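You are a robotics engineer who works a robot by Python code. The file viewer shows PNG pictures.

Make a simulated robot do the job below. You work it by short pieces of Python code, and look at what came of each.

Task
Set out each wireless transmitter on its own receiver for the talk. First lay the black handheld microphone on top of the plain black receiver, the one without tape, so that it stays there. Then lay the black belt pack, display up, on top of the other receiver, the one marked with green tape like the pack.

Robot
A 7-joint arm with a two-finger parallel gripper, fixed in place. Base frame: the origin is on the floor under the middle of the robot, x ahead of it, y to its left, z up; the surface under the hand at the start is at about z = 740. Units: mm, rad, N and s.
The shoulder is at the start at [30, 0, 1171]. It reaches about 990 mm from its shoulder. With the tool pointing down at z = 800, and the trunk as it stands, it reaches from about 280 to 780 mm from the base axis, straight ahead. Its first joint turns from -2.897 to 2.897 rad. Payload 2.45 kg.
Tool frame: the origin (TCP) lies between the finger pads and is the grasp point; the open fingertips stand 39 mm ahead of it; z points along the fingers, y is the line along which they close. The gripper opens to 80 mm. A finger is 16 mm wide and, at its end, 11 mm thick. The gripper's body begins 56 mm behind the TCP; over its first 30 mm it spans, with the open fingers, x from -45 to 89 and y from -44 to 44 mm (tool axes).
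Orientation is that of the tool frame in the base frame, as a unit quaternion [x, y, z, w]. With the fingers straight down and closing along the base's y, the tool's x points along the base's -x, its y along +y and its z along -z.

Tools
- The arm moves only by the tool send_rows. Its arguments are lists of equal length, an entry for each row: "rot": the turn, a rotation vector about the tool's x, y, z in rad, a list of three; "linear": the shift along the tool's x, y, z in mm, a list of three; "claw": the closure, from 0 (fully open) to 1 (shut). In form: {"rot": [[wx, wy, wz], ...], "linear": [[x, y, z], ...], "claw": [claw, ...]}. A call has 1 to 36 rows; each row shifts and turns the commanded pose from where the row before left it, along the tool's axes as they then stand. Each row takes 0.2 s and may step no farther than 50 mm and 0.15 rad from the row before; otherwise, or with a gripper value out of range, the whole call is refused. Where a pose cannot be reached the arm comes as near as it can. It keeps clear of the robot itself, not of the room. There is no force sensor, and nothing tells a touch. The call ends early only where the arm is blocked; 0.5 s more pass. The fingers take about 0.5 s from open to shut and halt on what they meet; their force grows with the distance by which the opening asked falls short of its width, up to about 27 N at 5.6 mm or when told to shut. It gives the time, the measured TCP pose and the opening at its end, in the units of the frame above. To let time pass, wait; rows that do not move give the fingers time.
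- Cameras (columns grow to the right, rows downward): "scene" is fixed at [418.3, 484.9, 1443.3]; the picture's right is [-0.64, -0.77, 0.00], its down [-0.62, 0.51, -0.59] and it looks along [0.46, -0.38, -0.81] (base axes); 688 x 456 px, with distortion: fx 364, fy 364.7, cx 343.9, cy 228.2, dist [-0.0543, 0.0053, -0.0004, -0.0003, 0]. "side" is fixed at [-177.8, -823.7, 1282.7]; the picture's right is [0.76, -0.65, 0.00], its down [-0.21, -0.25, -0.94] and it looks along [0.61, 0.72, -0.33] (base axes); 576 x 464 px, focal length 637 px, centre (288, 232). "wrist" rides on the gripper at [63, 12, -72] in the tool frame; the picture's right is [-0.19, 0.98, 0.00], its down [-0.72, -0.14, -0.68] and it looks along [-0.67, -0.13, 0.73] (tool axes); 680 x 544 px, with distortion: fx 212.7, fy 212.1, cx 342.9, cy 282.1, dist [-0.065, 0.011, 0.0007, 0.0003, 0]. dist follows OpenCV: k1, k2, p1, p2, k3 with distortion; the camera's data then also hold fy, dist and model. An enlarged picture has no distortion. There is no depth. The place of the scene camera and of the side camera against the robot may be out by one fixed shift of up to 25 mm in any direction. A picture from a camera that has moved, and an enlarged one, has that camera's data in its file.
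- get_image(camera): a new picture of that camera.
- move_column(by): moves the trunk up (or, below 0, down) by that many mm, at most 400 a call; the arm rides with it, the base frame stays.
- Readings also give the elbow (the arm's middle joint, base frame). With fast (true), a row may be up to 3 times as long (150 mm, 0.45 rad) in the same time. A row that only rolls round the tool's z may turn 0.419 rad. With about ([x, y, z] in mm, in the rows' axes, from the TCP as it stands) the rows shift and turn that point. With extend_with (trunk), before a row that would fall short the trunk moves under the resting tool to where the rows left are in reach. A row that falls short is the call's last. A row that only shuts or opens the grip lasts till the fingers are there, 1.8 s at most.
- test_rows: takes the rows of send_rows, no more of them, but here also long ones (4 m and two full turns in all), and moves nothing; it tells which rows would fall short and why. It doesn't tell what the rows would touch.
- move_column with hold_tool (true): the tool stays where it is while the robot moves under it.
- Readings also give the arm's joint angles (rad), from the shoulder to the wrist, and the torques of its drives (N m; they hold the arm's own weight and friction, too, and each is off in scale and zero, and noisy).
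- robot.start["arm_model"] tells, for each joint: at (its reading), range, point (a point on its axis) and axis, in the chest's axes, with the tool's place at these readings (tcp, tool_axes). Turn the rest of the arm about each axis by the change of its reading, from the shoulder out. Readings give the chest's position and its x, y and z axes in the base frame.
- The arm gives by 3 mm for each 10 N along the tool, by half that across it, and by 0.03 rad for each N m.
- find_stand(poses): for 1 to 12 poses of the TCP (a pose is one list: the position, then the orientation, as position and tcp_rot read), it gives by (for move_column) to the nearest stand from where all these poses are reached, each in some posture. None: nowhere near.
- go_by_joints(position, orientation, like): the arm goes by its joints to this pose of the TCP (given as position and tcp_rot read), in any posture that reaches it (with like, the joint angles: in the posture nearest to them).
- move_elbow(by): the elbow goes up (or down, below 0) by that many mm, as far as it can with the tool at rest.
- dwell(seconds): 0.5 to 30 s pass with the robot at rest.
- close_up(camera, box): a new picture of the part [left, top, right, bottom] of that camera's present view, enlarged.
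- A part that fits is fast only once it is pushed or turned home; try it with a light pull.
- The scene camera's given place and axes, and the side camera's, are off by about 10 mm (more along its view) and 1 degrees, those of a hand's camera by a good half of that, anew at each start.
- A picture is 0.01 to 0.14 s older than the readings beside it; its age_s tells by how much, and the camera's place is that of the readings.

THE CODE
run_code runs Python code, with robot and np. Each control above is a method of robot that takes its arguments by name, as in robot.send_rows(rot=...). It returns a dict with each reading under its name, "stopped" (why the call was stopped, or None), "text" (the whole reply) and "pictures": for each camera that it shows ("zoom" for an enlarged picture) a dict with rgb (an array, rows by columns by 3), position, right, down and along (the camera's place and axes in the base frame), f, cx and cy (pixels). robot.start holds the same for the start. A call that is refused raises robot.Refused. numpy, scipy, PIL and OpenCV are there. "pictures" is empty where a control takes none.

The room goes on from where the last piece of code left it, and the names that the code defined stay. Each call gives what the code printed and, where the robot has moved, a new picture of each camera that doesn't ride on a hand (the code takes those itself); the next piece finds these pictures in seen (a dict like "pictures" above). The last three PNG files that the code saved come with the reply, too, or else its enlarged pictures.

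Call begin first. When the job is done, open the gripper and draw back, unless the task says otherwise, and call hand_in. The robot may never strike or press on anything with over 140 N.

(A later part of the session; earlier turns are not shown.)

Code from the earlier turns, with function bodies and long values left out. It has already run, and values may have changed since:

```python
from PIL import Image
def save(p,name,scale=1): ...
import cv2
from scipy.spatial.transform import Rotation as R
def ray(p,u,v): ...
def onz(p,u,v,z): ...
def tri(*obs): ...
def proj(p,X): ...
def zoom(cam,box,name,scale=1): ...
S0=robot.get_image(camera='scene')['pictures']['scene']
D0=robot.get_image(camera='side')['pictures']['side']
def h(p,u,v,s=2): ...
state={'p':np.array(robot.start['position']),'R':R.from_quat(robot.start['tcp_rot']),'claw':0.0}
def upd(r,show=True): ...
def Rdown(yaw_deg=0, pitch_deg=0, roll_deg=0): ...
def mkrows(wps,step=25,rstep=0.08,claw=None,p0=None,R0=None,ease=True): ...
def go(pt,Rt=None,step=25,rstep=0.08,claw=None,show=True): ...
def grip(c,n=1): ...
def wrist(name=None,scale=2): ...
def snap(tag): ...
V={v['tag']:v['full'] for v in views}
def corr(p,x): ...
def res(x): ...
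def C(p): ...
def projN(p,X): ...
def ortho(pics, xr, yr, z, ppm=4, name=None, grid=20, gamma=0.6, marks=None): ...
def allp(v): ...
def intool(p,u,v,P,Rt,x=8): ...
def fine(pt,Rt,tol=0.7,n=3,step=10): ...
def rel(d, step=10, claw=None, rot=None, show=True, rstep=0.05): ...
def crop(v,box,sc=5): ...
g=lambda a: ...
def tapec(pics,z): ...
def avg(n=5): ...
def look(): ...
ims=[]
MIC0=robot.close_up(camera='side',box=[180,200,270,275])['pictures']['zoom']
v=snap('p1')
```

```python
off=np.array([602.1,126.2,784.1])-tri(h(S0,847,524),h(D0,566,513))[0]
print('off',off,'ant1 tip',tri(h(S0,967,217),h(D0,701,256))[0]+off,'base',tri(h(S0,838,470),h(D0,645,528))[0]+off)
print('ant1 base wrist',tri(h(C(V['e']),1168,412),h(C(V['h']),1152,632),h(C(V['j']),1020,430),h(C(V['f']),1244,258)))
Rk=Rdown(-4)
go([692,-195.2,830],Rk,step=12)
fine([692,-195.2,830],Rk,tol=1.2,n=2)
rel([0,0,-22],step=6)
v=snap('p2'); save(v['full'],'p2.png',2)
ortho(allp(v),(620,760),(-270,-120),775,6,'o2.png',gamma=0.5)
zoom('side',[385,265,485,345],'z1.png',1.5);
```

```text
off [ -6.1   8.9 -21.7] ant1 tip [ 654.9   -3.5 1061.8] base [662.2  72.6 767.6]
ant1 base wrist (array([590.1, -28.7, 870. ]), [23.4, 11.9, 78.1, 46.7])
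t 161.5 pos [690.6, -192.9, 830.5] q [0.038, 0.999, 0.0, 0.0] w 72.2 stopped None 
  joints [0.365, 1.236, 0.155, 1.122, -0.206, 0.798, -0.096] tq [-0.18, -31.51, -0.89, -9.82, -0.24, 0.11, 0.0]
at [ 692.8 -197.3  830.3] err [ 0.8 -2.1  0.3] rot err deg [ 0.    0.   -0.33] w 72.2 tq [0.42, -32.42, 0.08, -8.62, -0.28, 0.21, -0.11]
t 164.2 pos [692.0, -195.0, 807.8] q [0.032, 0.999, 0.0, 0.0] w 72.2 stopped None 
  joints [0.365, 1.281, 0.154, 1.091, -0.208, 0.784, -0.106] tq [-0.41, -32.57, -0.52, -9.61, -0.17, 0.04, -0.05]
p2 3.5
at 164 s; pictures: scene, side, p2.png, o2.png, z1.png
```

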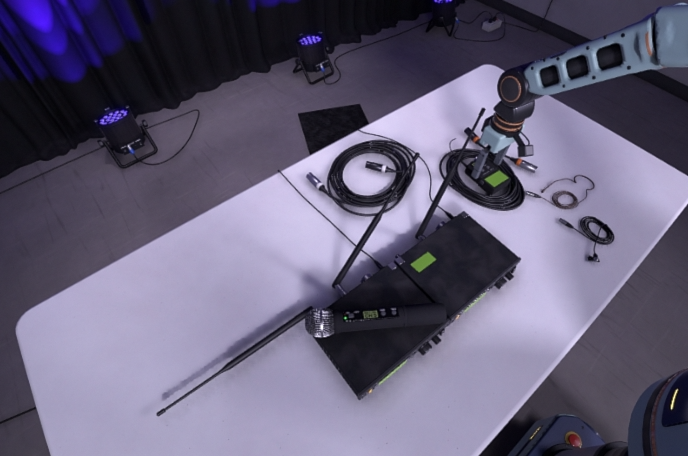

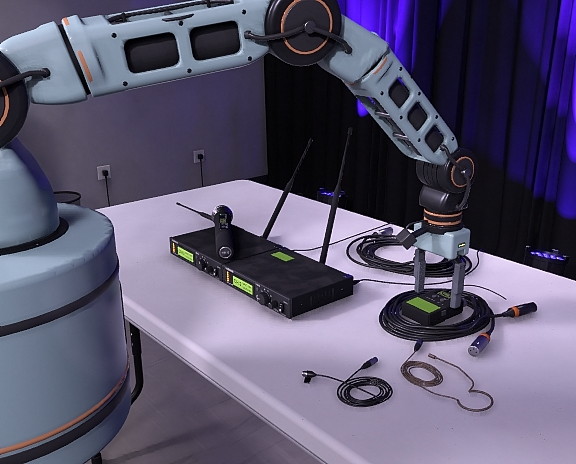

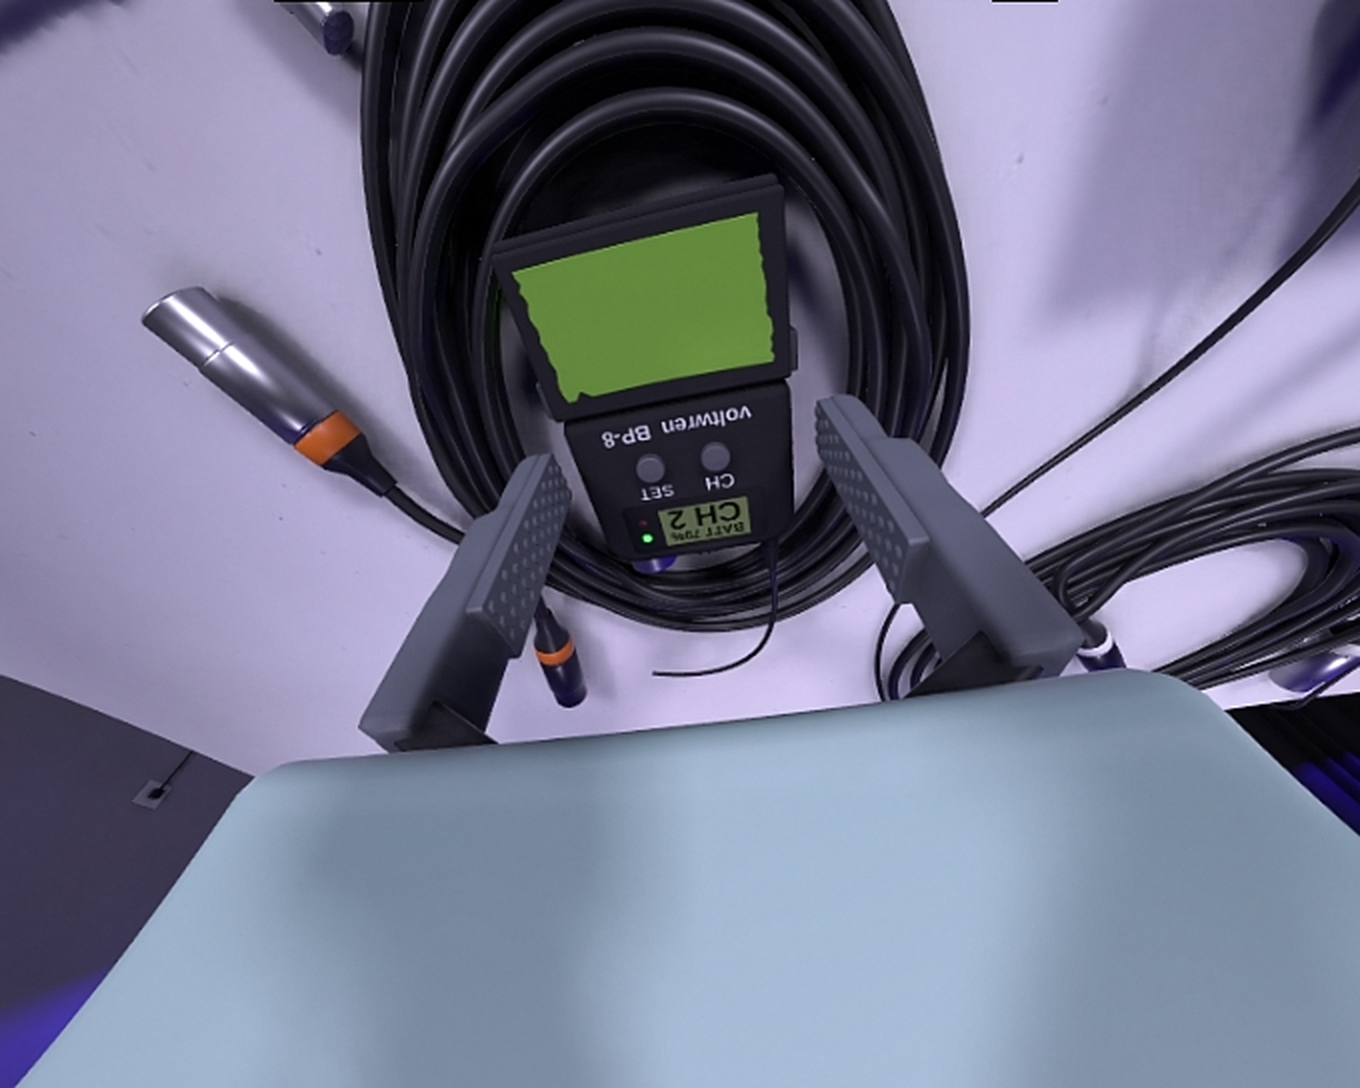

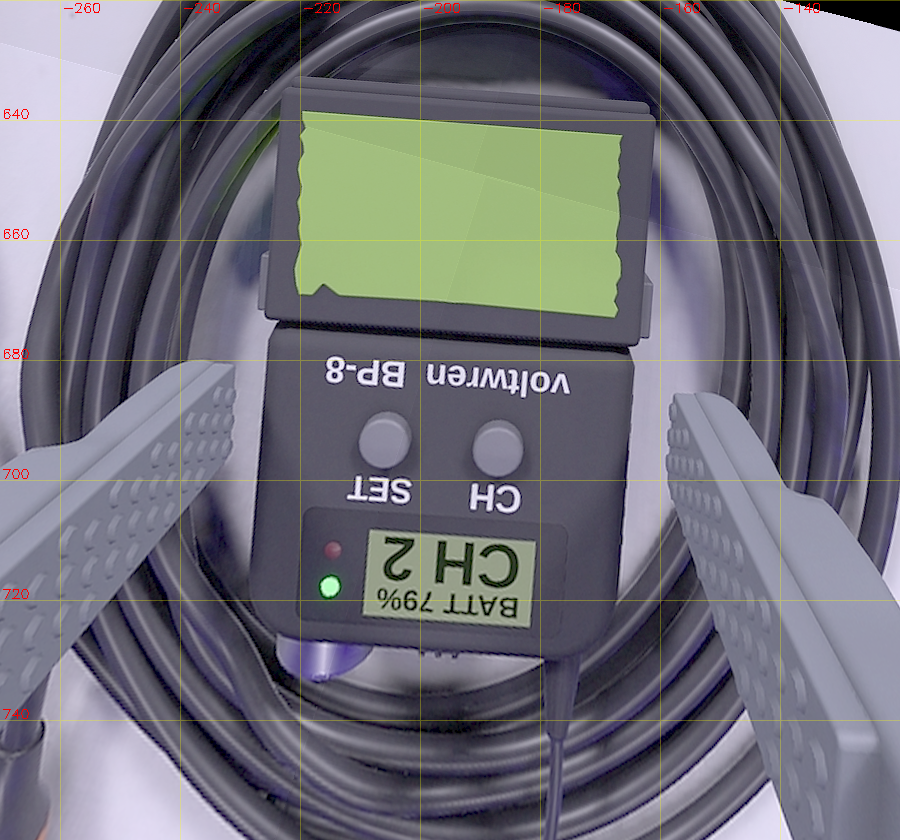

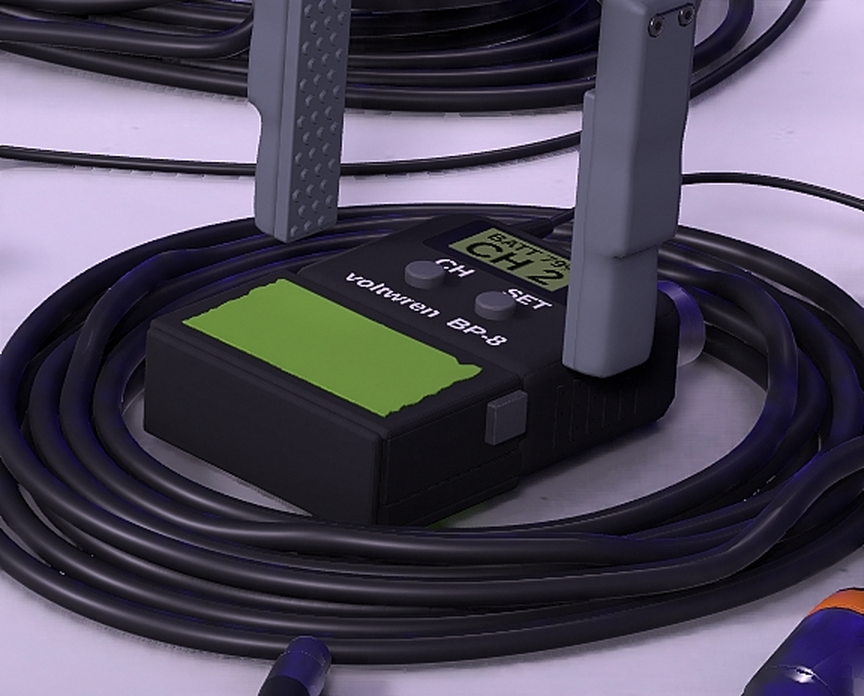

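```python
rel([0,-0.3,-20.5],step=4)
T=avg(3)
v=snap('p3'); save(v['full'],'p3.png',2)
zoom('side',[385,265,485,345],'z1.png',1.5); zoom('scene',[445,140,535,215],'z2.png',1.5);
```

```text
t 166.2 pos [692.6, -195.3, 788.0] q [0.032, 0.999, 0.0, 0.0] w 72.2 stopped None 
  joints [0.363, 1.323, 0.15, 1.063, -0.209, 0.771, -0.11] tq [0.21, -31.73, -0.88, -10.0, -0.23, 0.03, -0.02]
pos [ 692.9 -195.1  787.7] w 72.2 tq [  0.29 -32.74  -0.34  -9.43  -0.25   0.09  -0.12]
p3 4.4
at 168 s; pictures: scene, side, p3.png, z1.png, z2.png
```

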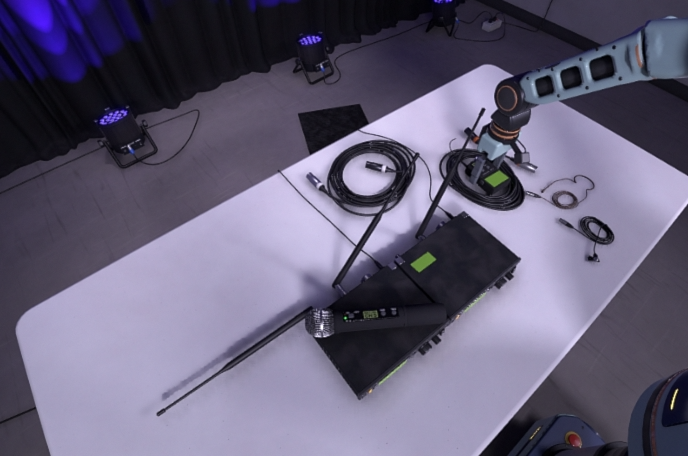

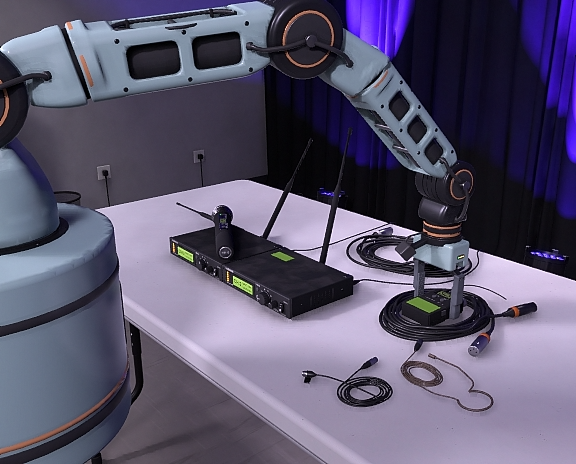

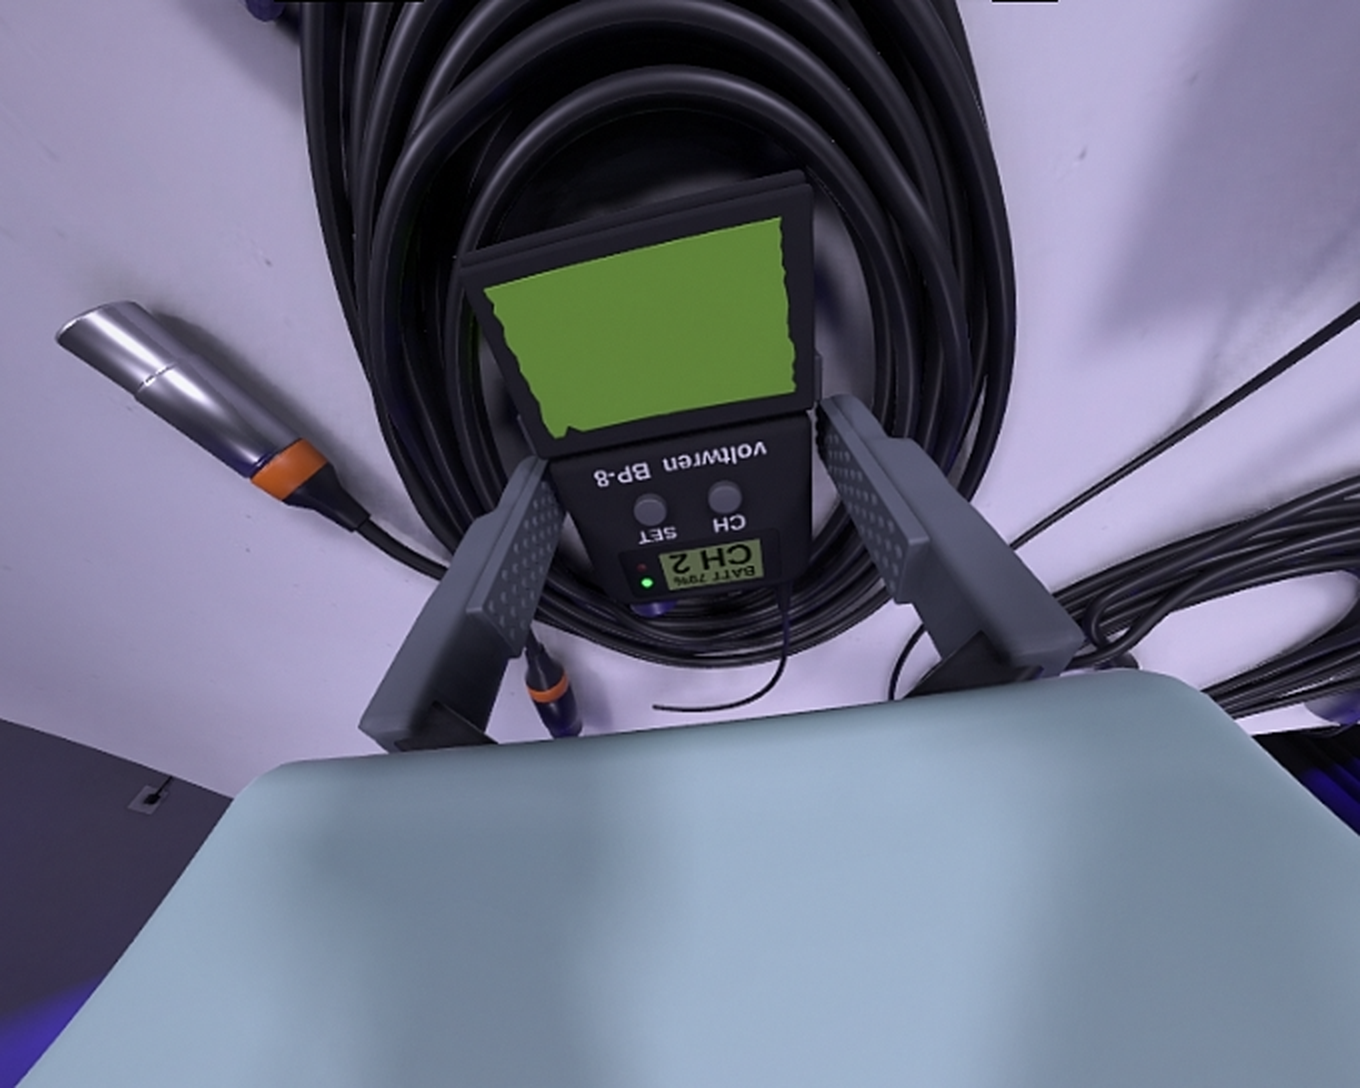

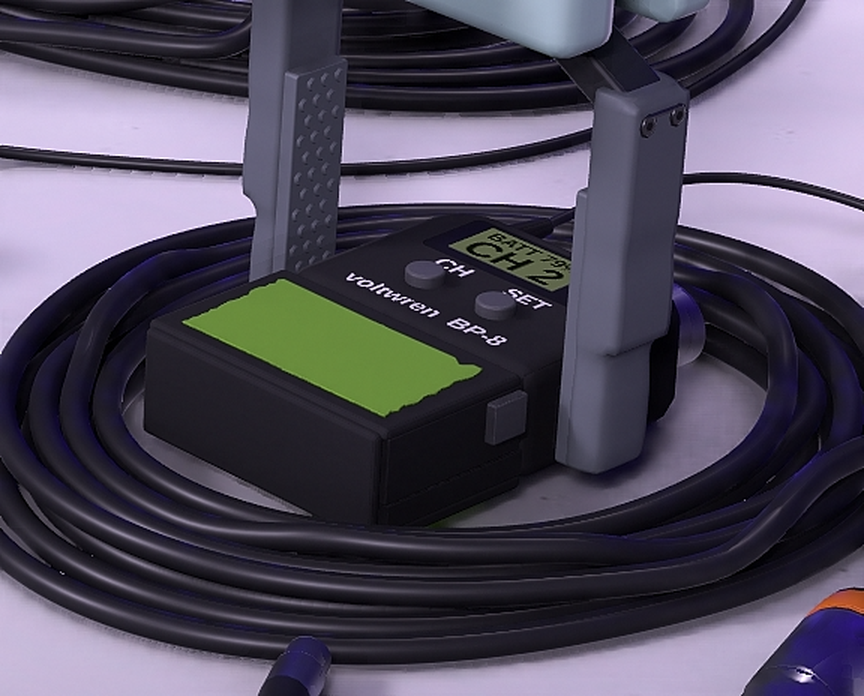

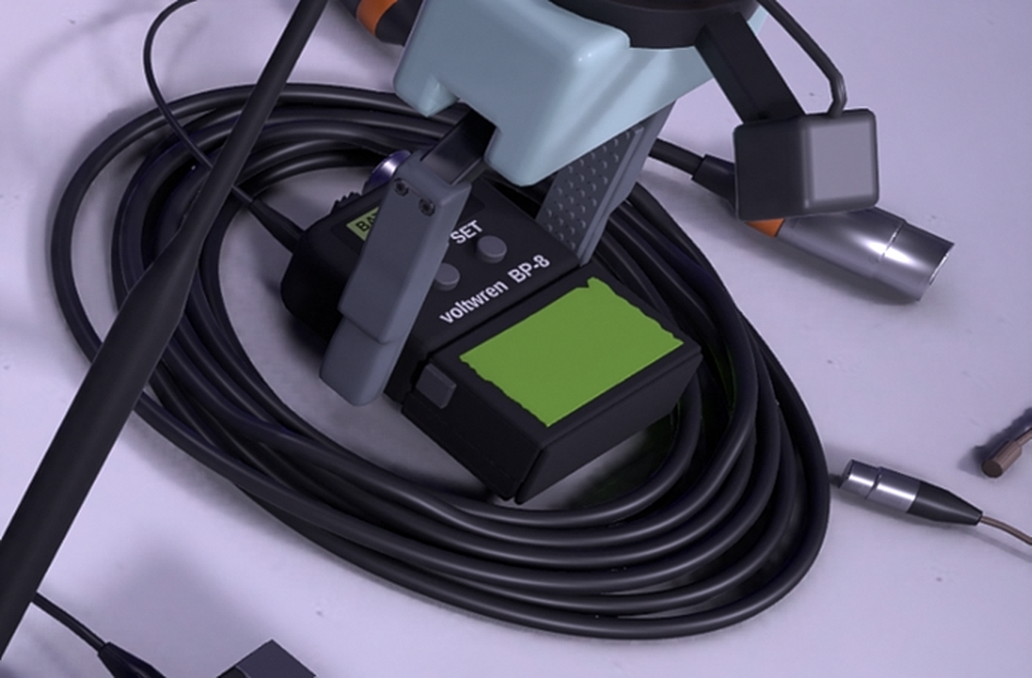

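```python
grip(1.0,1)
for i in range(3): upd(robot.dwell(seconds=1.0))
Pk=state['p'].copy(); Rk2=state['R']
vk=snap('p4')
rel([0,0,6],step=2); upd(robot.dwell(seconds=1.0))
if abs(state['r']['gripper_width']-62)<4: rel([0,0,20],step=4)
v=snap('p5')
Image.fromarray(np.hstack([vk['full']['rgb'],v['full']['rgb']])).save('m3.png')
zoom('side',[380,255,520,355],'z1.png',1.5);
```

```text
t 168.9 pos [692.3, -196.0, 787.8] q [0.033, 0.999, 0.001, -0.001] w 65.2 stopped None 
  joints [0.363, 1.325, 0.15, 1.058, -0.208, 0.775, -0.11] tq [-0.56, -32.46, -1.22, -10.23, -0.28, 0.11, 0.0]
t 169.9 pos [692.4, -196.0, 787.8] q [0.033, 0.999, 0.001, -0.001] w 65.2 stopped None 
  joints [0.363, 1.325, 0.15, 1.058, -0.208, 0.775, -0.11] tq [-0.13, -33.19, -0.43, -10.2, -0.16, 0.13, -0.03]
t 170.9 pos [692.4, -196.0, 787.8] q [0.033, 0.999, 0.001, -0.001] w 65.2 stopped None 
  joints [0.363, 1.325, 0.15, 1.058, -0.208, 0.775, -0.11] tq [-0.18, -33.41, -0.81, -10.26, -0.2, 0.13, -0.14]
t 171.9 pos [692.4, -196.0, 787.8] q [0.033, 0.999, 0.001, -0.001] w 65.2 stopped None 
  joints [0.363, 1.325, 0.15, 1.058, -0.208, 0.775, -0.11] tq [-0.03, -33.13, -0.22, -9.74, -0.16, 0.03, -0.13]
p4 5.2
t 173.3 pos [691.7, -196.4, 792.9] q [0.033, 0.999, 0.001, -0.001] w 65.2 stopped None 
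  joints [0.363, 1.314, 0.15, 1.066, -0.208, 0.777, -0.11] tq [0.1, -34.06, -0.36, -10.46, -0.19, 0.15, -0.09]
t 174.3 pos [691.8, -196.3, 792.9] q [0.033, 0.999, 0.001, -0.001] w 65.2 stopped None 
  joints [0.363, 1.314, 0.15, 1.066, -0.208, 0.777, -0.11] tq [-0.11, -33.97, -0.55, -9.42, -0.25, 0.12, -0.14]
t 175.9 pos [693.5, -193.9, 813.4] q [0.033, 0.999, 0.001, -0.001] w 65.2 stopped None 
  joints [0.365, 1.276, 0.152, 1.089, -0.204, 0.791, -0.11] tq [0.5, -33.33, -0.09, -10.21, -0.16, 0.22, -0.06]
p5 5.0
at 176 s; pictures: scene, side, m3.png, z1.png
```

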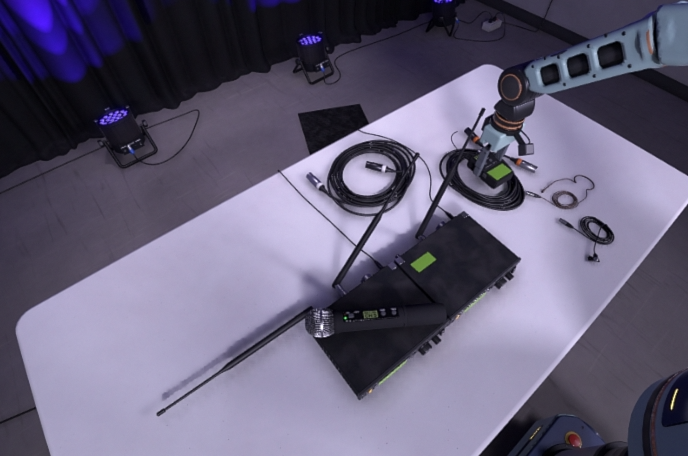

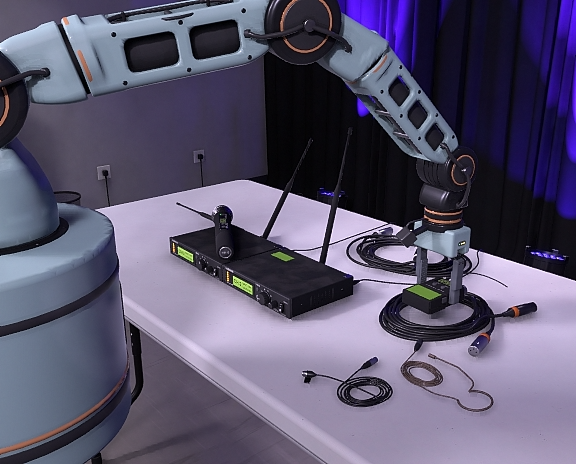

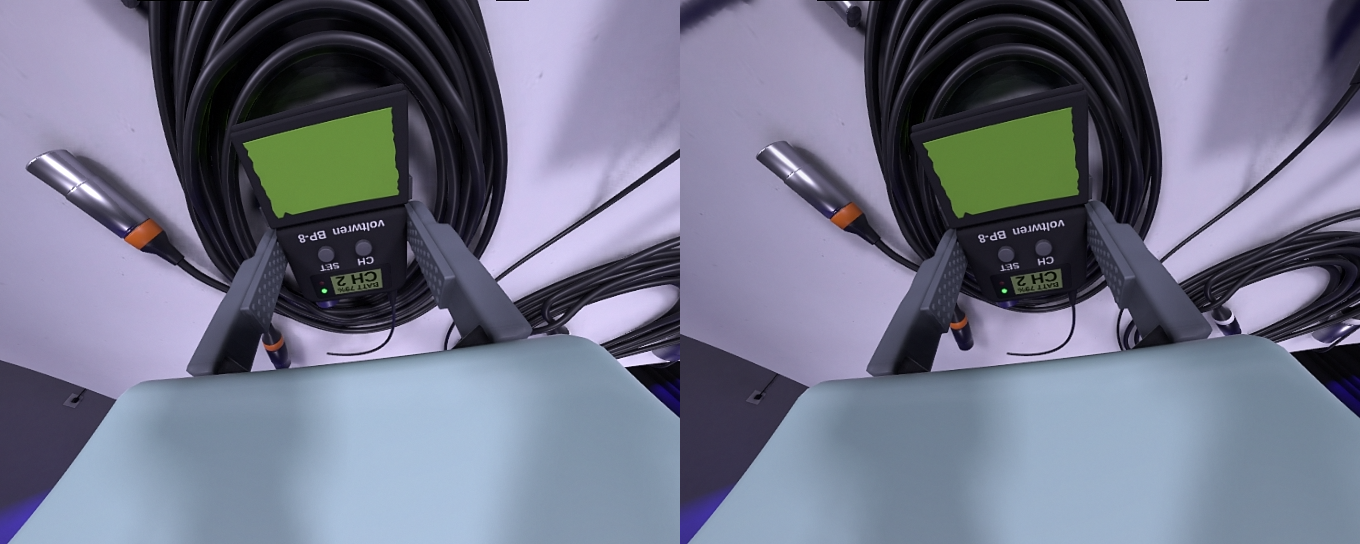

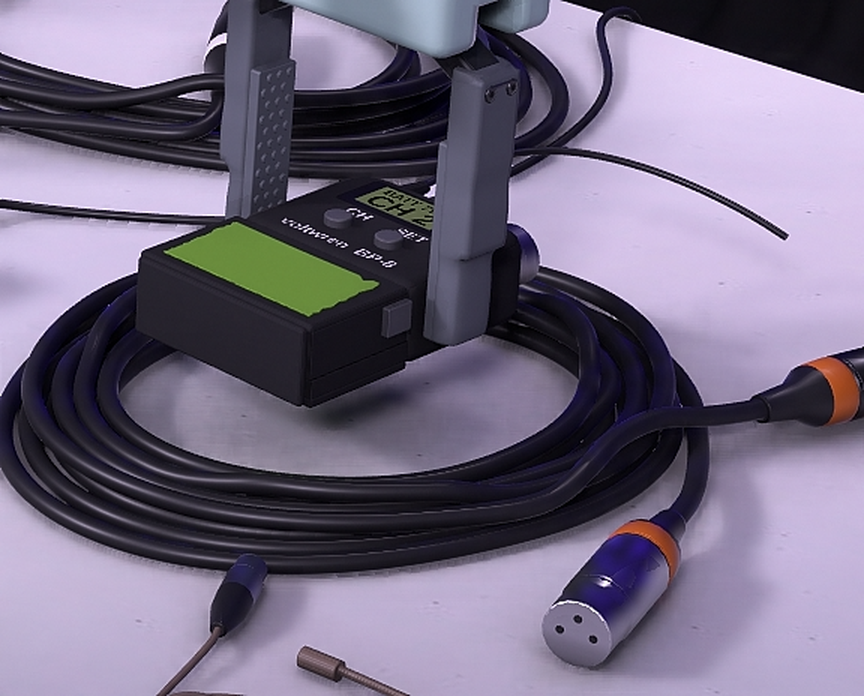

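```python
Rq=R.from_euler('z',-86,degrees=True)*Rk2
print(robot.test_rows(**mkrows([([692,-196,890],Rk2),([530,-190,890],Rq),([555,57,890],Rq),([555,57,828],Rq)],step=45,rstep=0.14))['text'])
rel([0,0,77],step=15)
go([530,-190,890],Rq,step=20)
go([540,40,890],Rq,step=20)
go([555,57,860],Rq,step=10)
v=snap('p6'); save(v['full'],'p6.png',2)
ortho(allp(v),(450,700),(-100,220),784,3.5,'o1.png',gamma=0.5)
zoom('side',[200,120,400,330],'z1.png',1.5);
```

```text
every row is in reach
t 177.9 pos [692.6, -194.0, 890.8] q [0.033, 0.999, 0.001, -0.001] w 65.2 stopped None 
  joints [0.372, 1.131, 0.159, 1.168, -0.188, 0.859, -0.113] tq [0.21, -32.67, -0.85, -9.95, 0.01, 0.23, -0.04]
t 182.5 pos [529.7, -193.9, 888.9] q [0.706, 0.708, 0.005, 0.0] w 65.2 stopped None 
  joints [0.255, 0.855, -0.15, 1.827, 0.267, 0.473, 0.974] tq [0.05, -27.21, -3.0, -7.89, -0.25, 0.11, -0.05]
t 185.7 pos [539.5, 41.5, 890.6] q [0.706, 0.709, -0.001, 0.001] w 65.2 stopped None 
  joints [-0.246, 0.826, -0.208, 1.909, 0.354, 0.44, 1.347] tq [-0.63, -25.49, -4.4, -7.47, -0.14, 0.17, -0.04]
t 187.3 pos [554.0, 57.5, 858.7] q [0.705, 0.709, 0.003, 0.001] w 65.2 stopped None 
  joints [-0.253, 0.911, -0.187, 1.841, 0.375, 0.419, 1.36] tq [-0.07, -26.75, -4.26, -7.31, -0.11, 0.03, -0.11]
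p6 3.6
at 187 s; pictures: scene, side, p6.png, o1.png, z1.png
```

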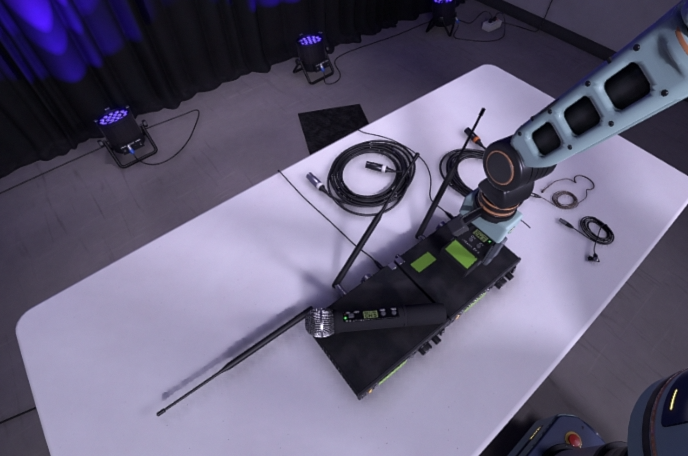

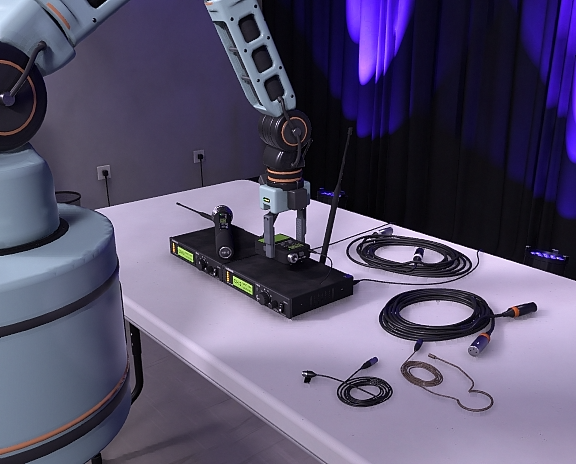

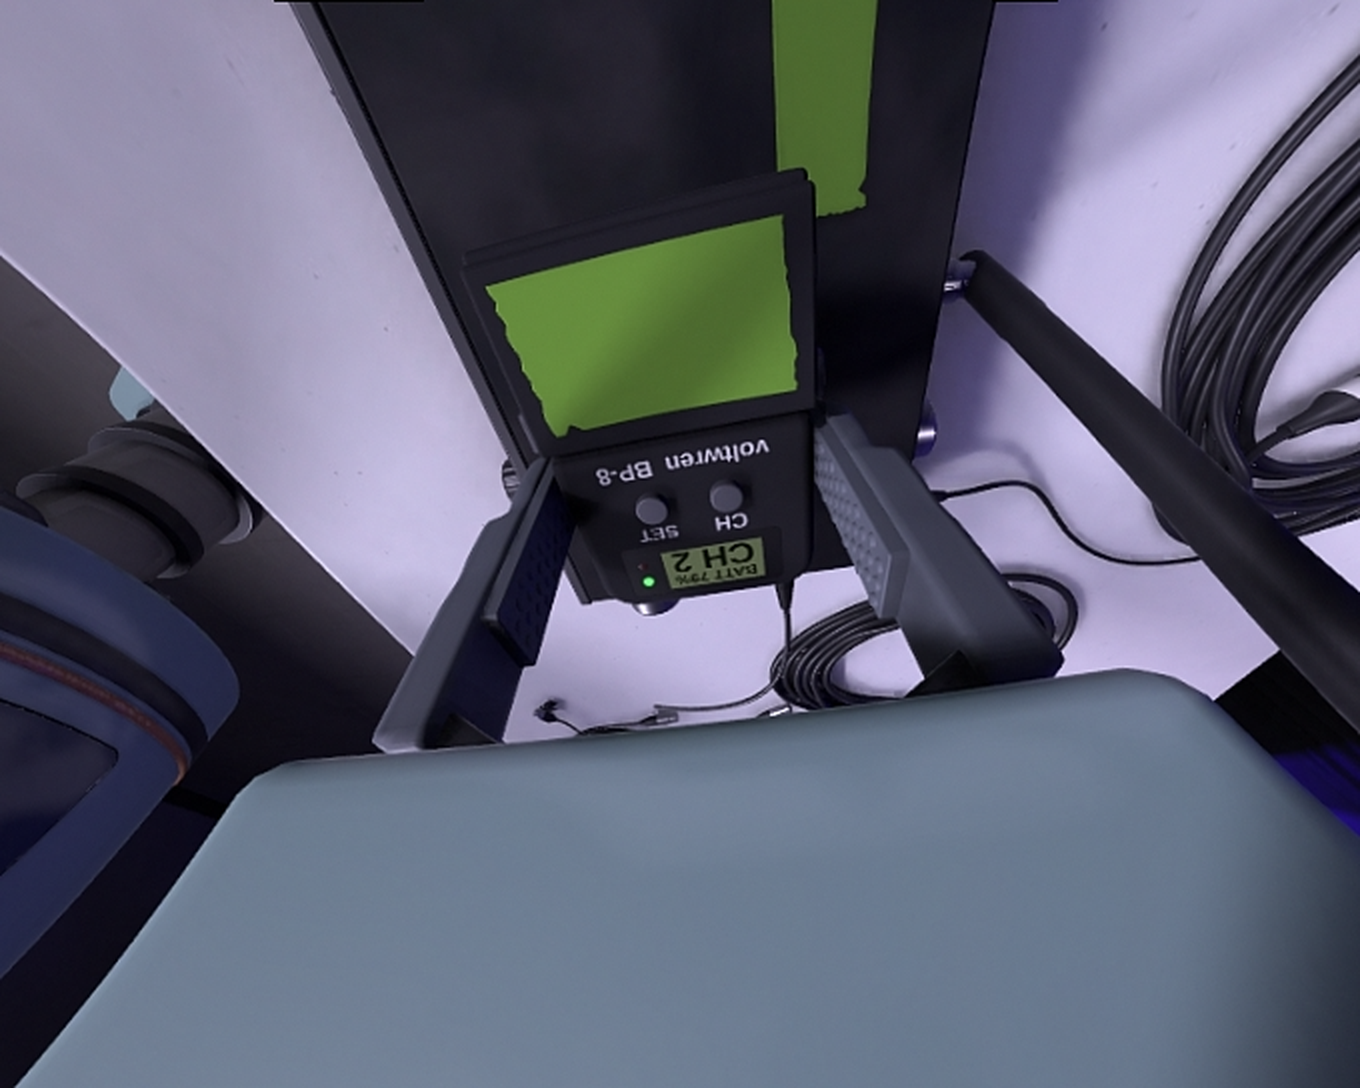

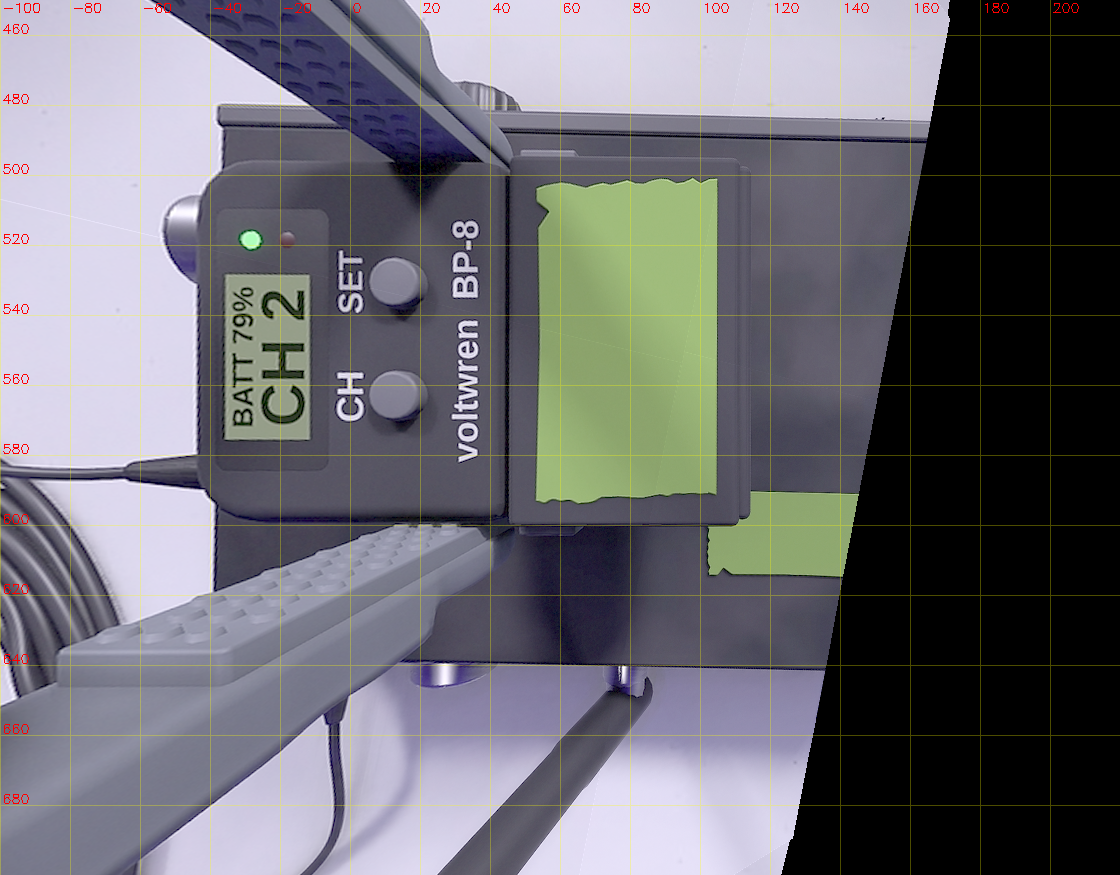

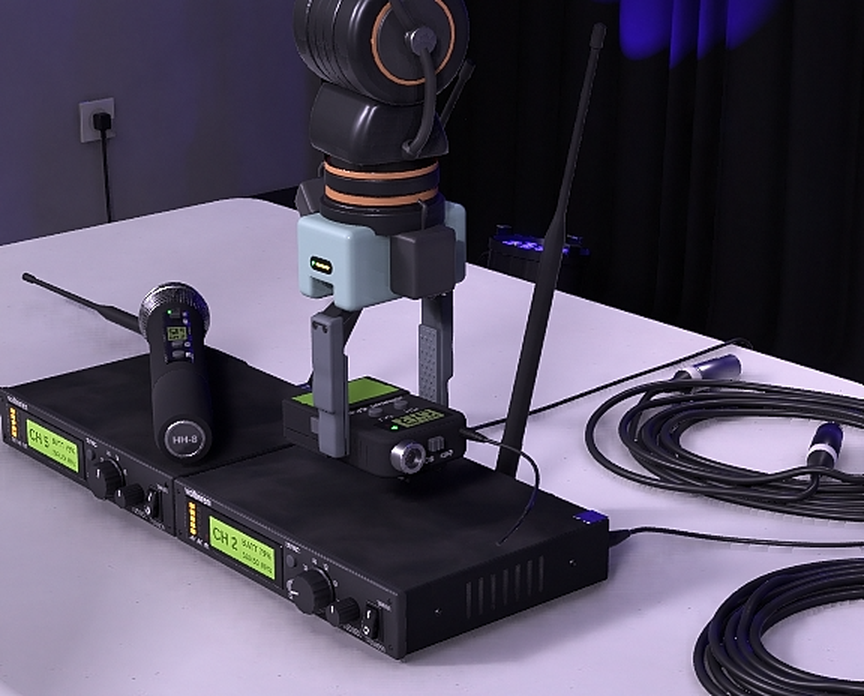

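```python
rel([3,0,-21],step=5)
T0=avg(6)
for dz in (-3,-2,-1.5,-1,-1,-1,-1,-1):
    rel([0,0,dz],step=2,show=False); T=avg(4)
    if T[1]-T0[1]>0.8 or state['p'][2]<827: break
zoom('side',[235,225,345,310],'z1.png',1.5);
v=snap('p7')
Image.fromarray(np.hstack([vk['full']['rgb'],v['full']['rgb']])).save('m3.png')
```

```text
t 189.1 pos [556.1, 55.9, 839.0] q [0.705, 0.709, 0.003, 0.001] w 65.2 stopped None 
  joints [-0.244, 0.956, -0.176, 1.813, 0.382, 0.4, 1.353] tq [0.99, -26.79, -4.18, -7.15, -0.17, 0.14, -0.04]
pos [556.2  55.8 839. ] w 65.2 tq [  0.09 -26.84  -3.75  -6.86  -0.18   0.06  -0.05]
pos [557.1  56.5 836.8] w 65.2 tq [  0.16 -26.9   -3.89  -6.98  -0.24   0.11  -0.08]
pos [557.9  58.1 835. ] w 65.2 tq [  0.18 -27.09  -3.82  -6.79  -0.17   0.1   -0.08]
pos [555.4  56.7 832.4] w 65.2 tq [  0.05 -27.1   -3.9   -6.66  -0.15   0.12  -0.08]
pos [556.1  58.3 831.8] w 65.2 tq [  0.07 -25.88  -3.54  -6.18  -0.18   0.18  -0.04]
p7 3.8
at 203 s; pictures: scene, side, z1.png, m3.png
```

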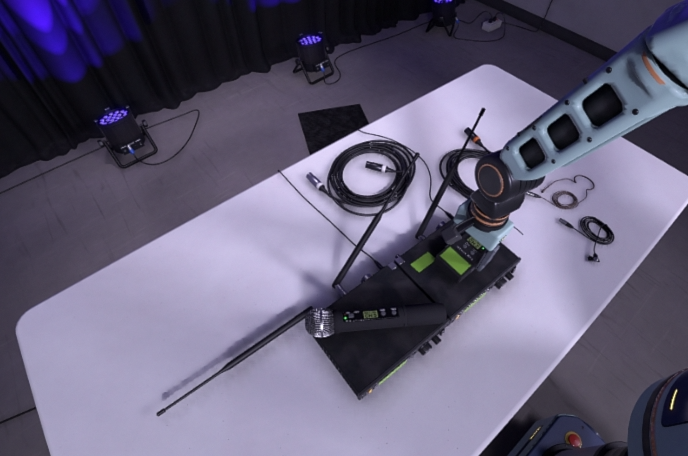

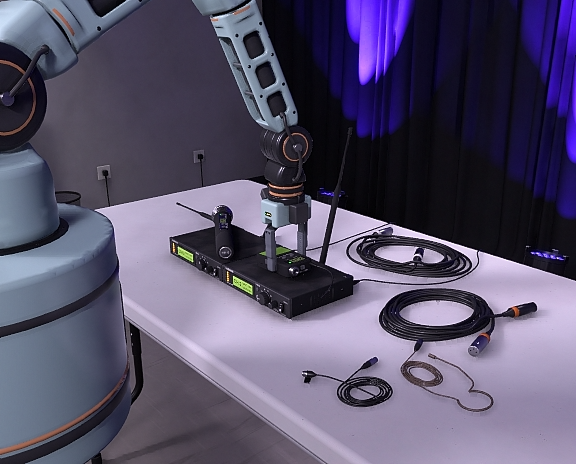

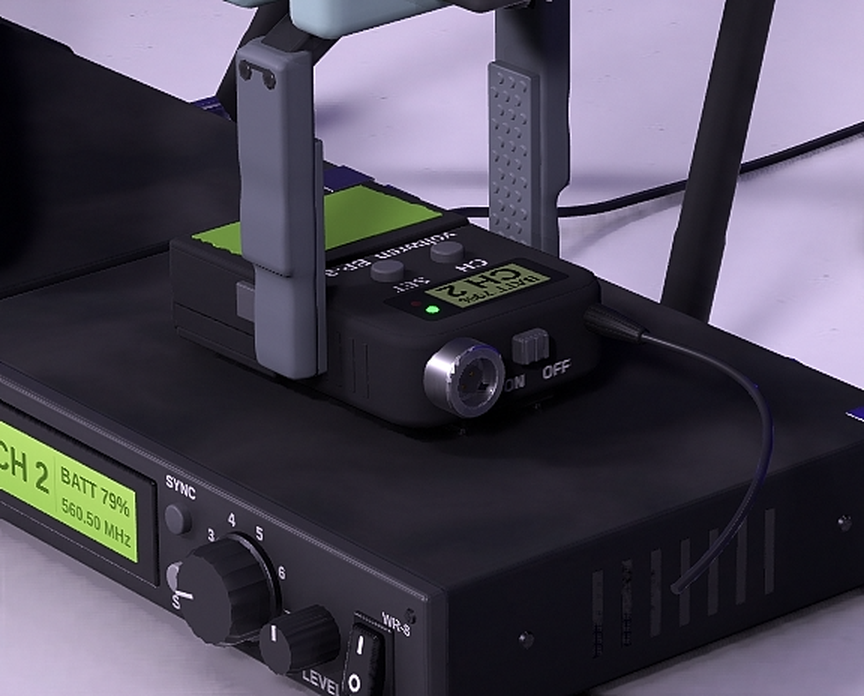

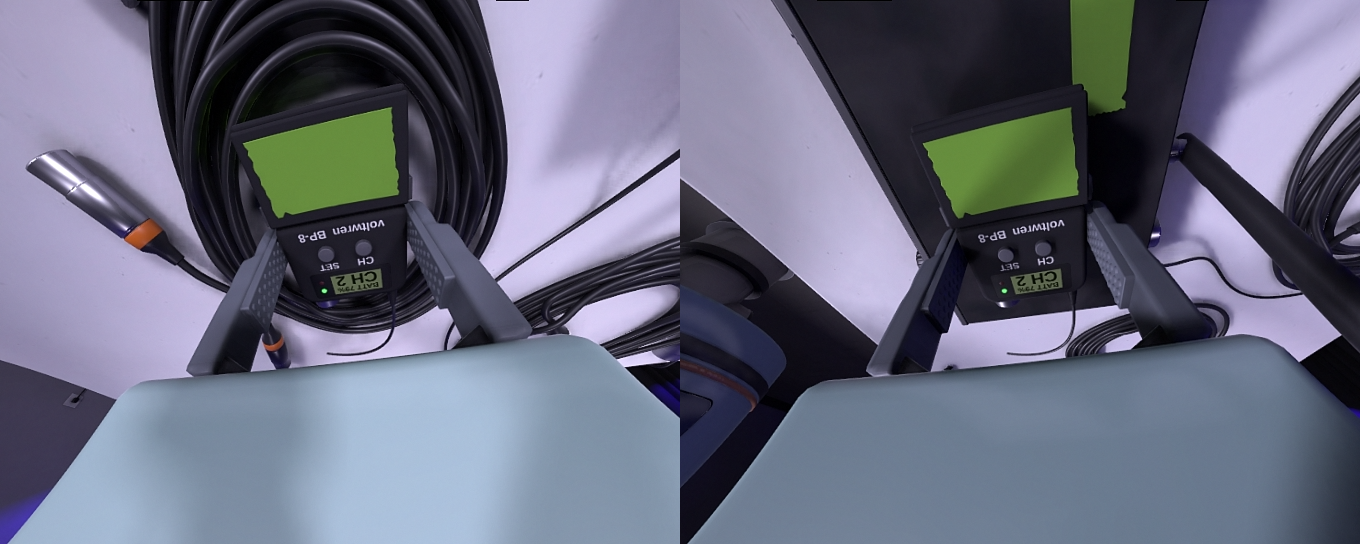

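```python
grip(1-76/80,1); upd(robot.dwell(seconds=2))
rel([0,0,45],step=6)
go([500,57,960],state['R'],step=15,claw=0.0)
go([450,100,1000],Rdown(0),step=20)
v=snap('fin'); save(v['full'],'fin.png',2)
go([420,-60,1080],Rdown(0),step=25)
upd(robot.dwell(seconds=15))
zoom('scene',[290,190,540,410],'z1.png',1.7); zoom('side',[160,185,370,325],'z2.png',2);
MIC1=robot.close_up(camera='side',box=[180,200,270,275])['pictures']['zoom']
a,b=[cv2.cvtColor(m['rgb'],cv2.COLOR_RGB2GRAY).astype(np.float32)[60:380,200:370] for m in (MIC0,MIC1)]
print('mic shift px',cv2.phaseCorrelate(a,b))
```

```text
t 204.2 pos [555.7, 57.7, 831.5] q [0.705, 0.709, 0.002, -0.003] w 76.0 stopped None 
  joints [-0.236, 0.976, -0.168, 1.801, 0.386, 0.398, 1.347] tq [0.17, -26.61, -3.82, -6.28, -0.14, 0.01, -0.2]
t 206.2 pos [555.8, 57.6, 831.6] q [0.705, 0.709, 0.002, -0.003] w 76.0 stopped None 
  joints [-0.236, 0.976, -0.168, 1.801, 0.386, 0.398, 1.347] tq [0.3, -26.02, -3.82, -6.69, -0.14, 0.09, -0.07]
t 208.6 pos [556.0, 56.4, 876.7] q [0.705, 0.709, 0.002, -0.003] w 76.0 stopped None 
  joints [-0.262, 0.883, -0.202, 1.834, 0.372, 0.463, 1.361] tq [0.47, -26.71, -3.84, -7.32, -0.11, 0.18, -0.03]
t 210.8 pos [501.5, 58.2, 960.5] q [0.705, 0.709, 0.002, -0.003] w 80.0 stopped None 
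  joints [-0.316, 0.634, -0.241, 2.047, 0.318, 0.496, 1.403] tq [-0.28, -22.71, -4.01, -7.04, -0.25, 0.22, 0.01]
t 215.6 pos [448.0, 98.2, 999.4] q [0.001, 1.0, 0.0, 0.0] w 80.0 stopped None 
  joints [-0.126, 0.473, 0.122, 2.183, -0.12, 0.49, 0.344] tq [0.66, -19.23, -0.86, -8.0, -0.26, 0.26, 0.02]
fin 3.8
t 218.0 pos [421.0, -59.9, 1079.0] q [0.001, 1.0, 0.001, 0.001] w 80.0 stopped None 
  joints [0.251, 0.241, 0.11, 2.243, -0.04, 0.656, -0.112] tq [0.31, -15.56, -2.25, -8.78, -0.22, 0.2, -0.03]
t 233.0 pos [420.8, -59.6, 1078.9] q [0.001, 1.0, 0.0, 0.0] w 80.0 stopped None 
  joints [0.25, 0.241, 0.11, 2.243, -0.042, 0.656, -0.11] tq [-0.21, -14.76, -1.54, -8.29, -0.25, 0.08, -0.1]
mic shift px ((0.002138741974306413, -0.0018299457555883691), 0.9935228535864088)
at 233 s; pictures: scene, side, fin.png, z1.png, z2.png
```

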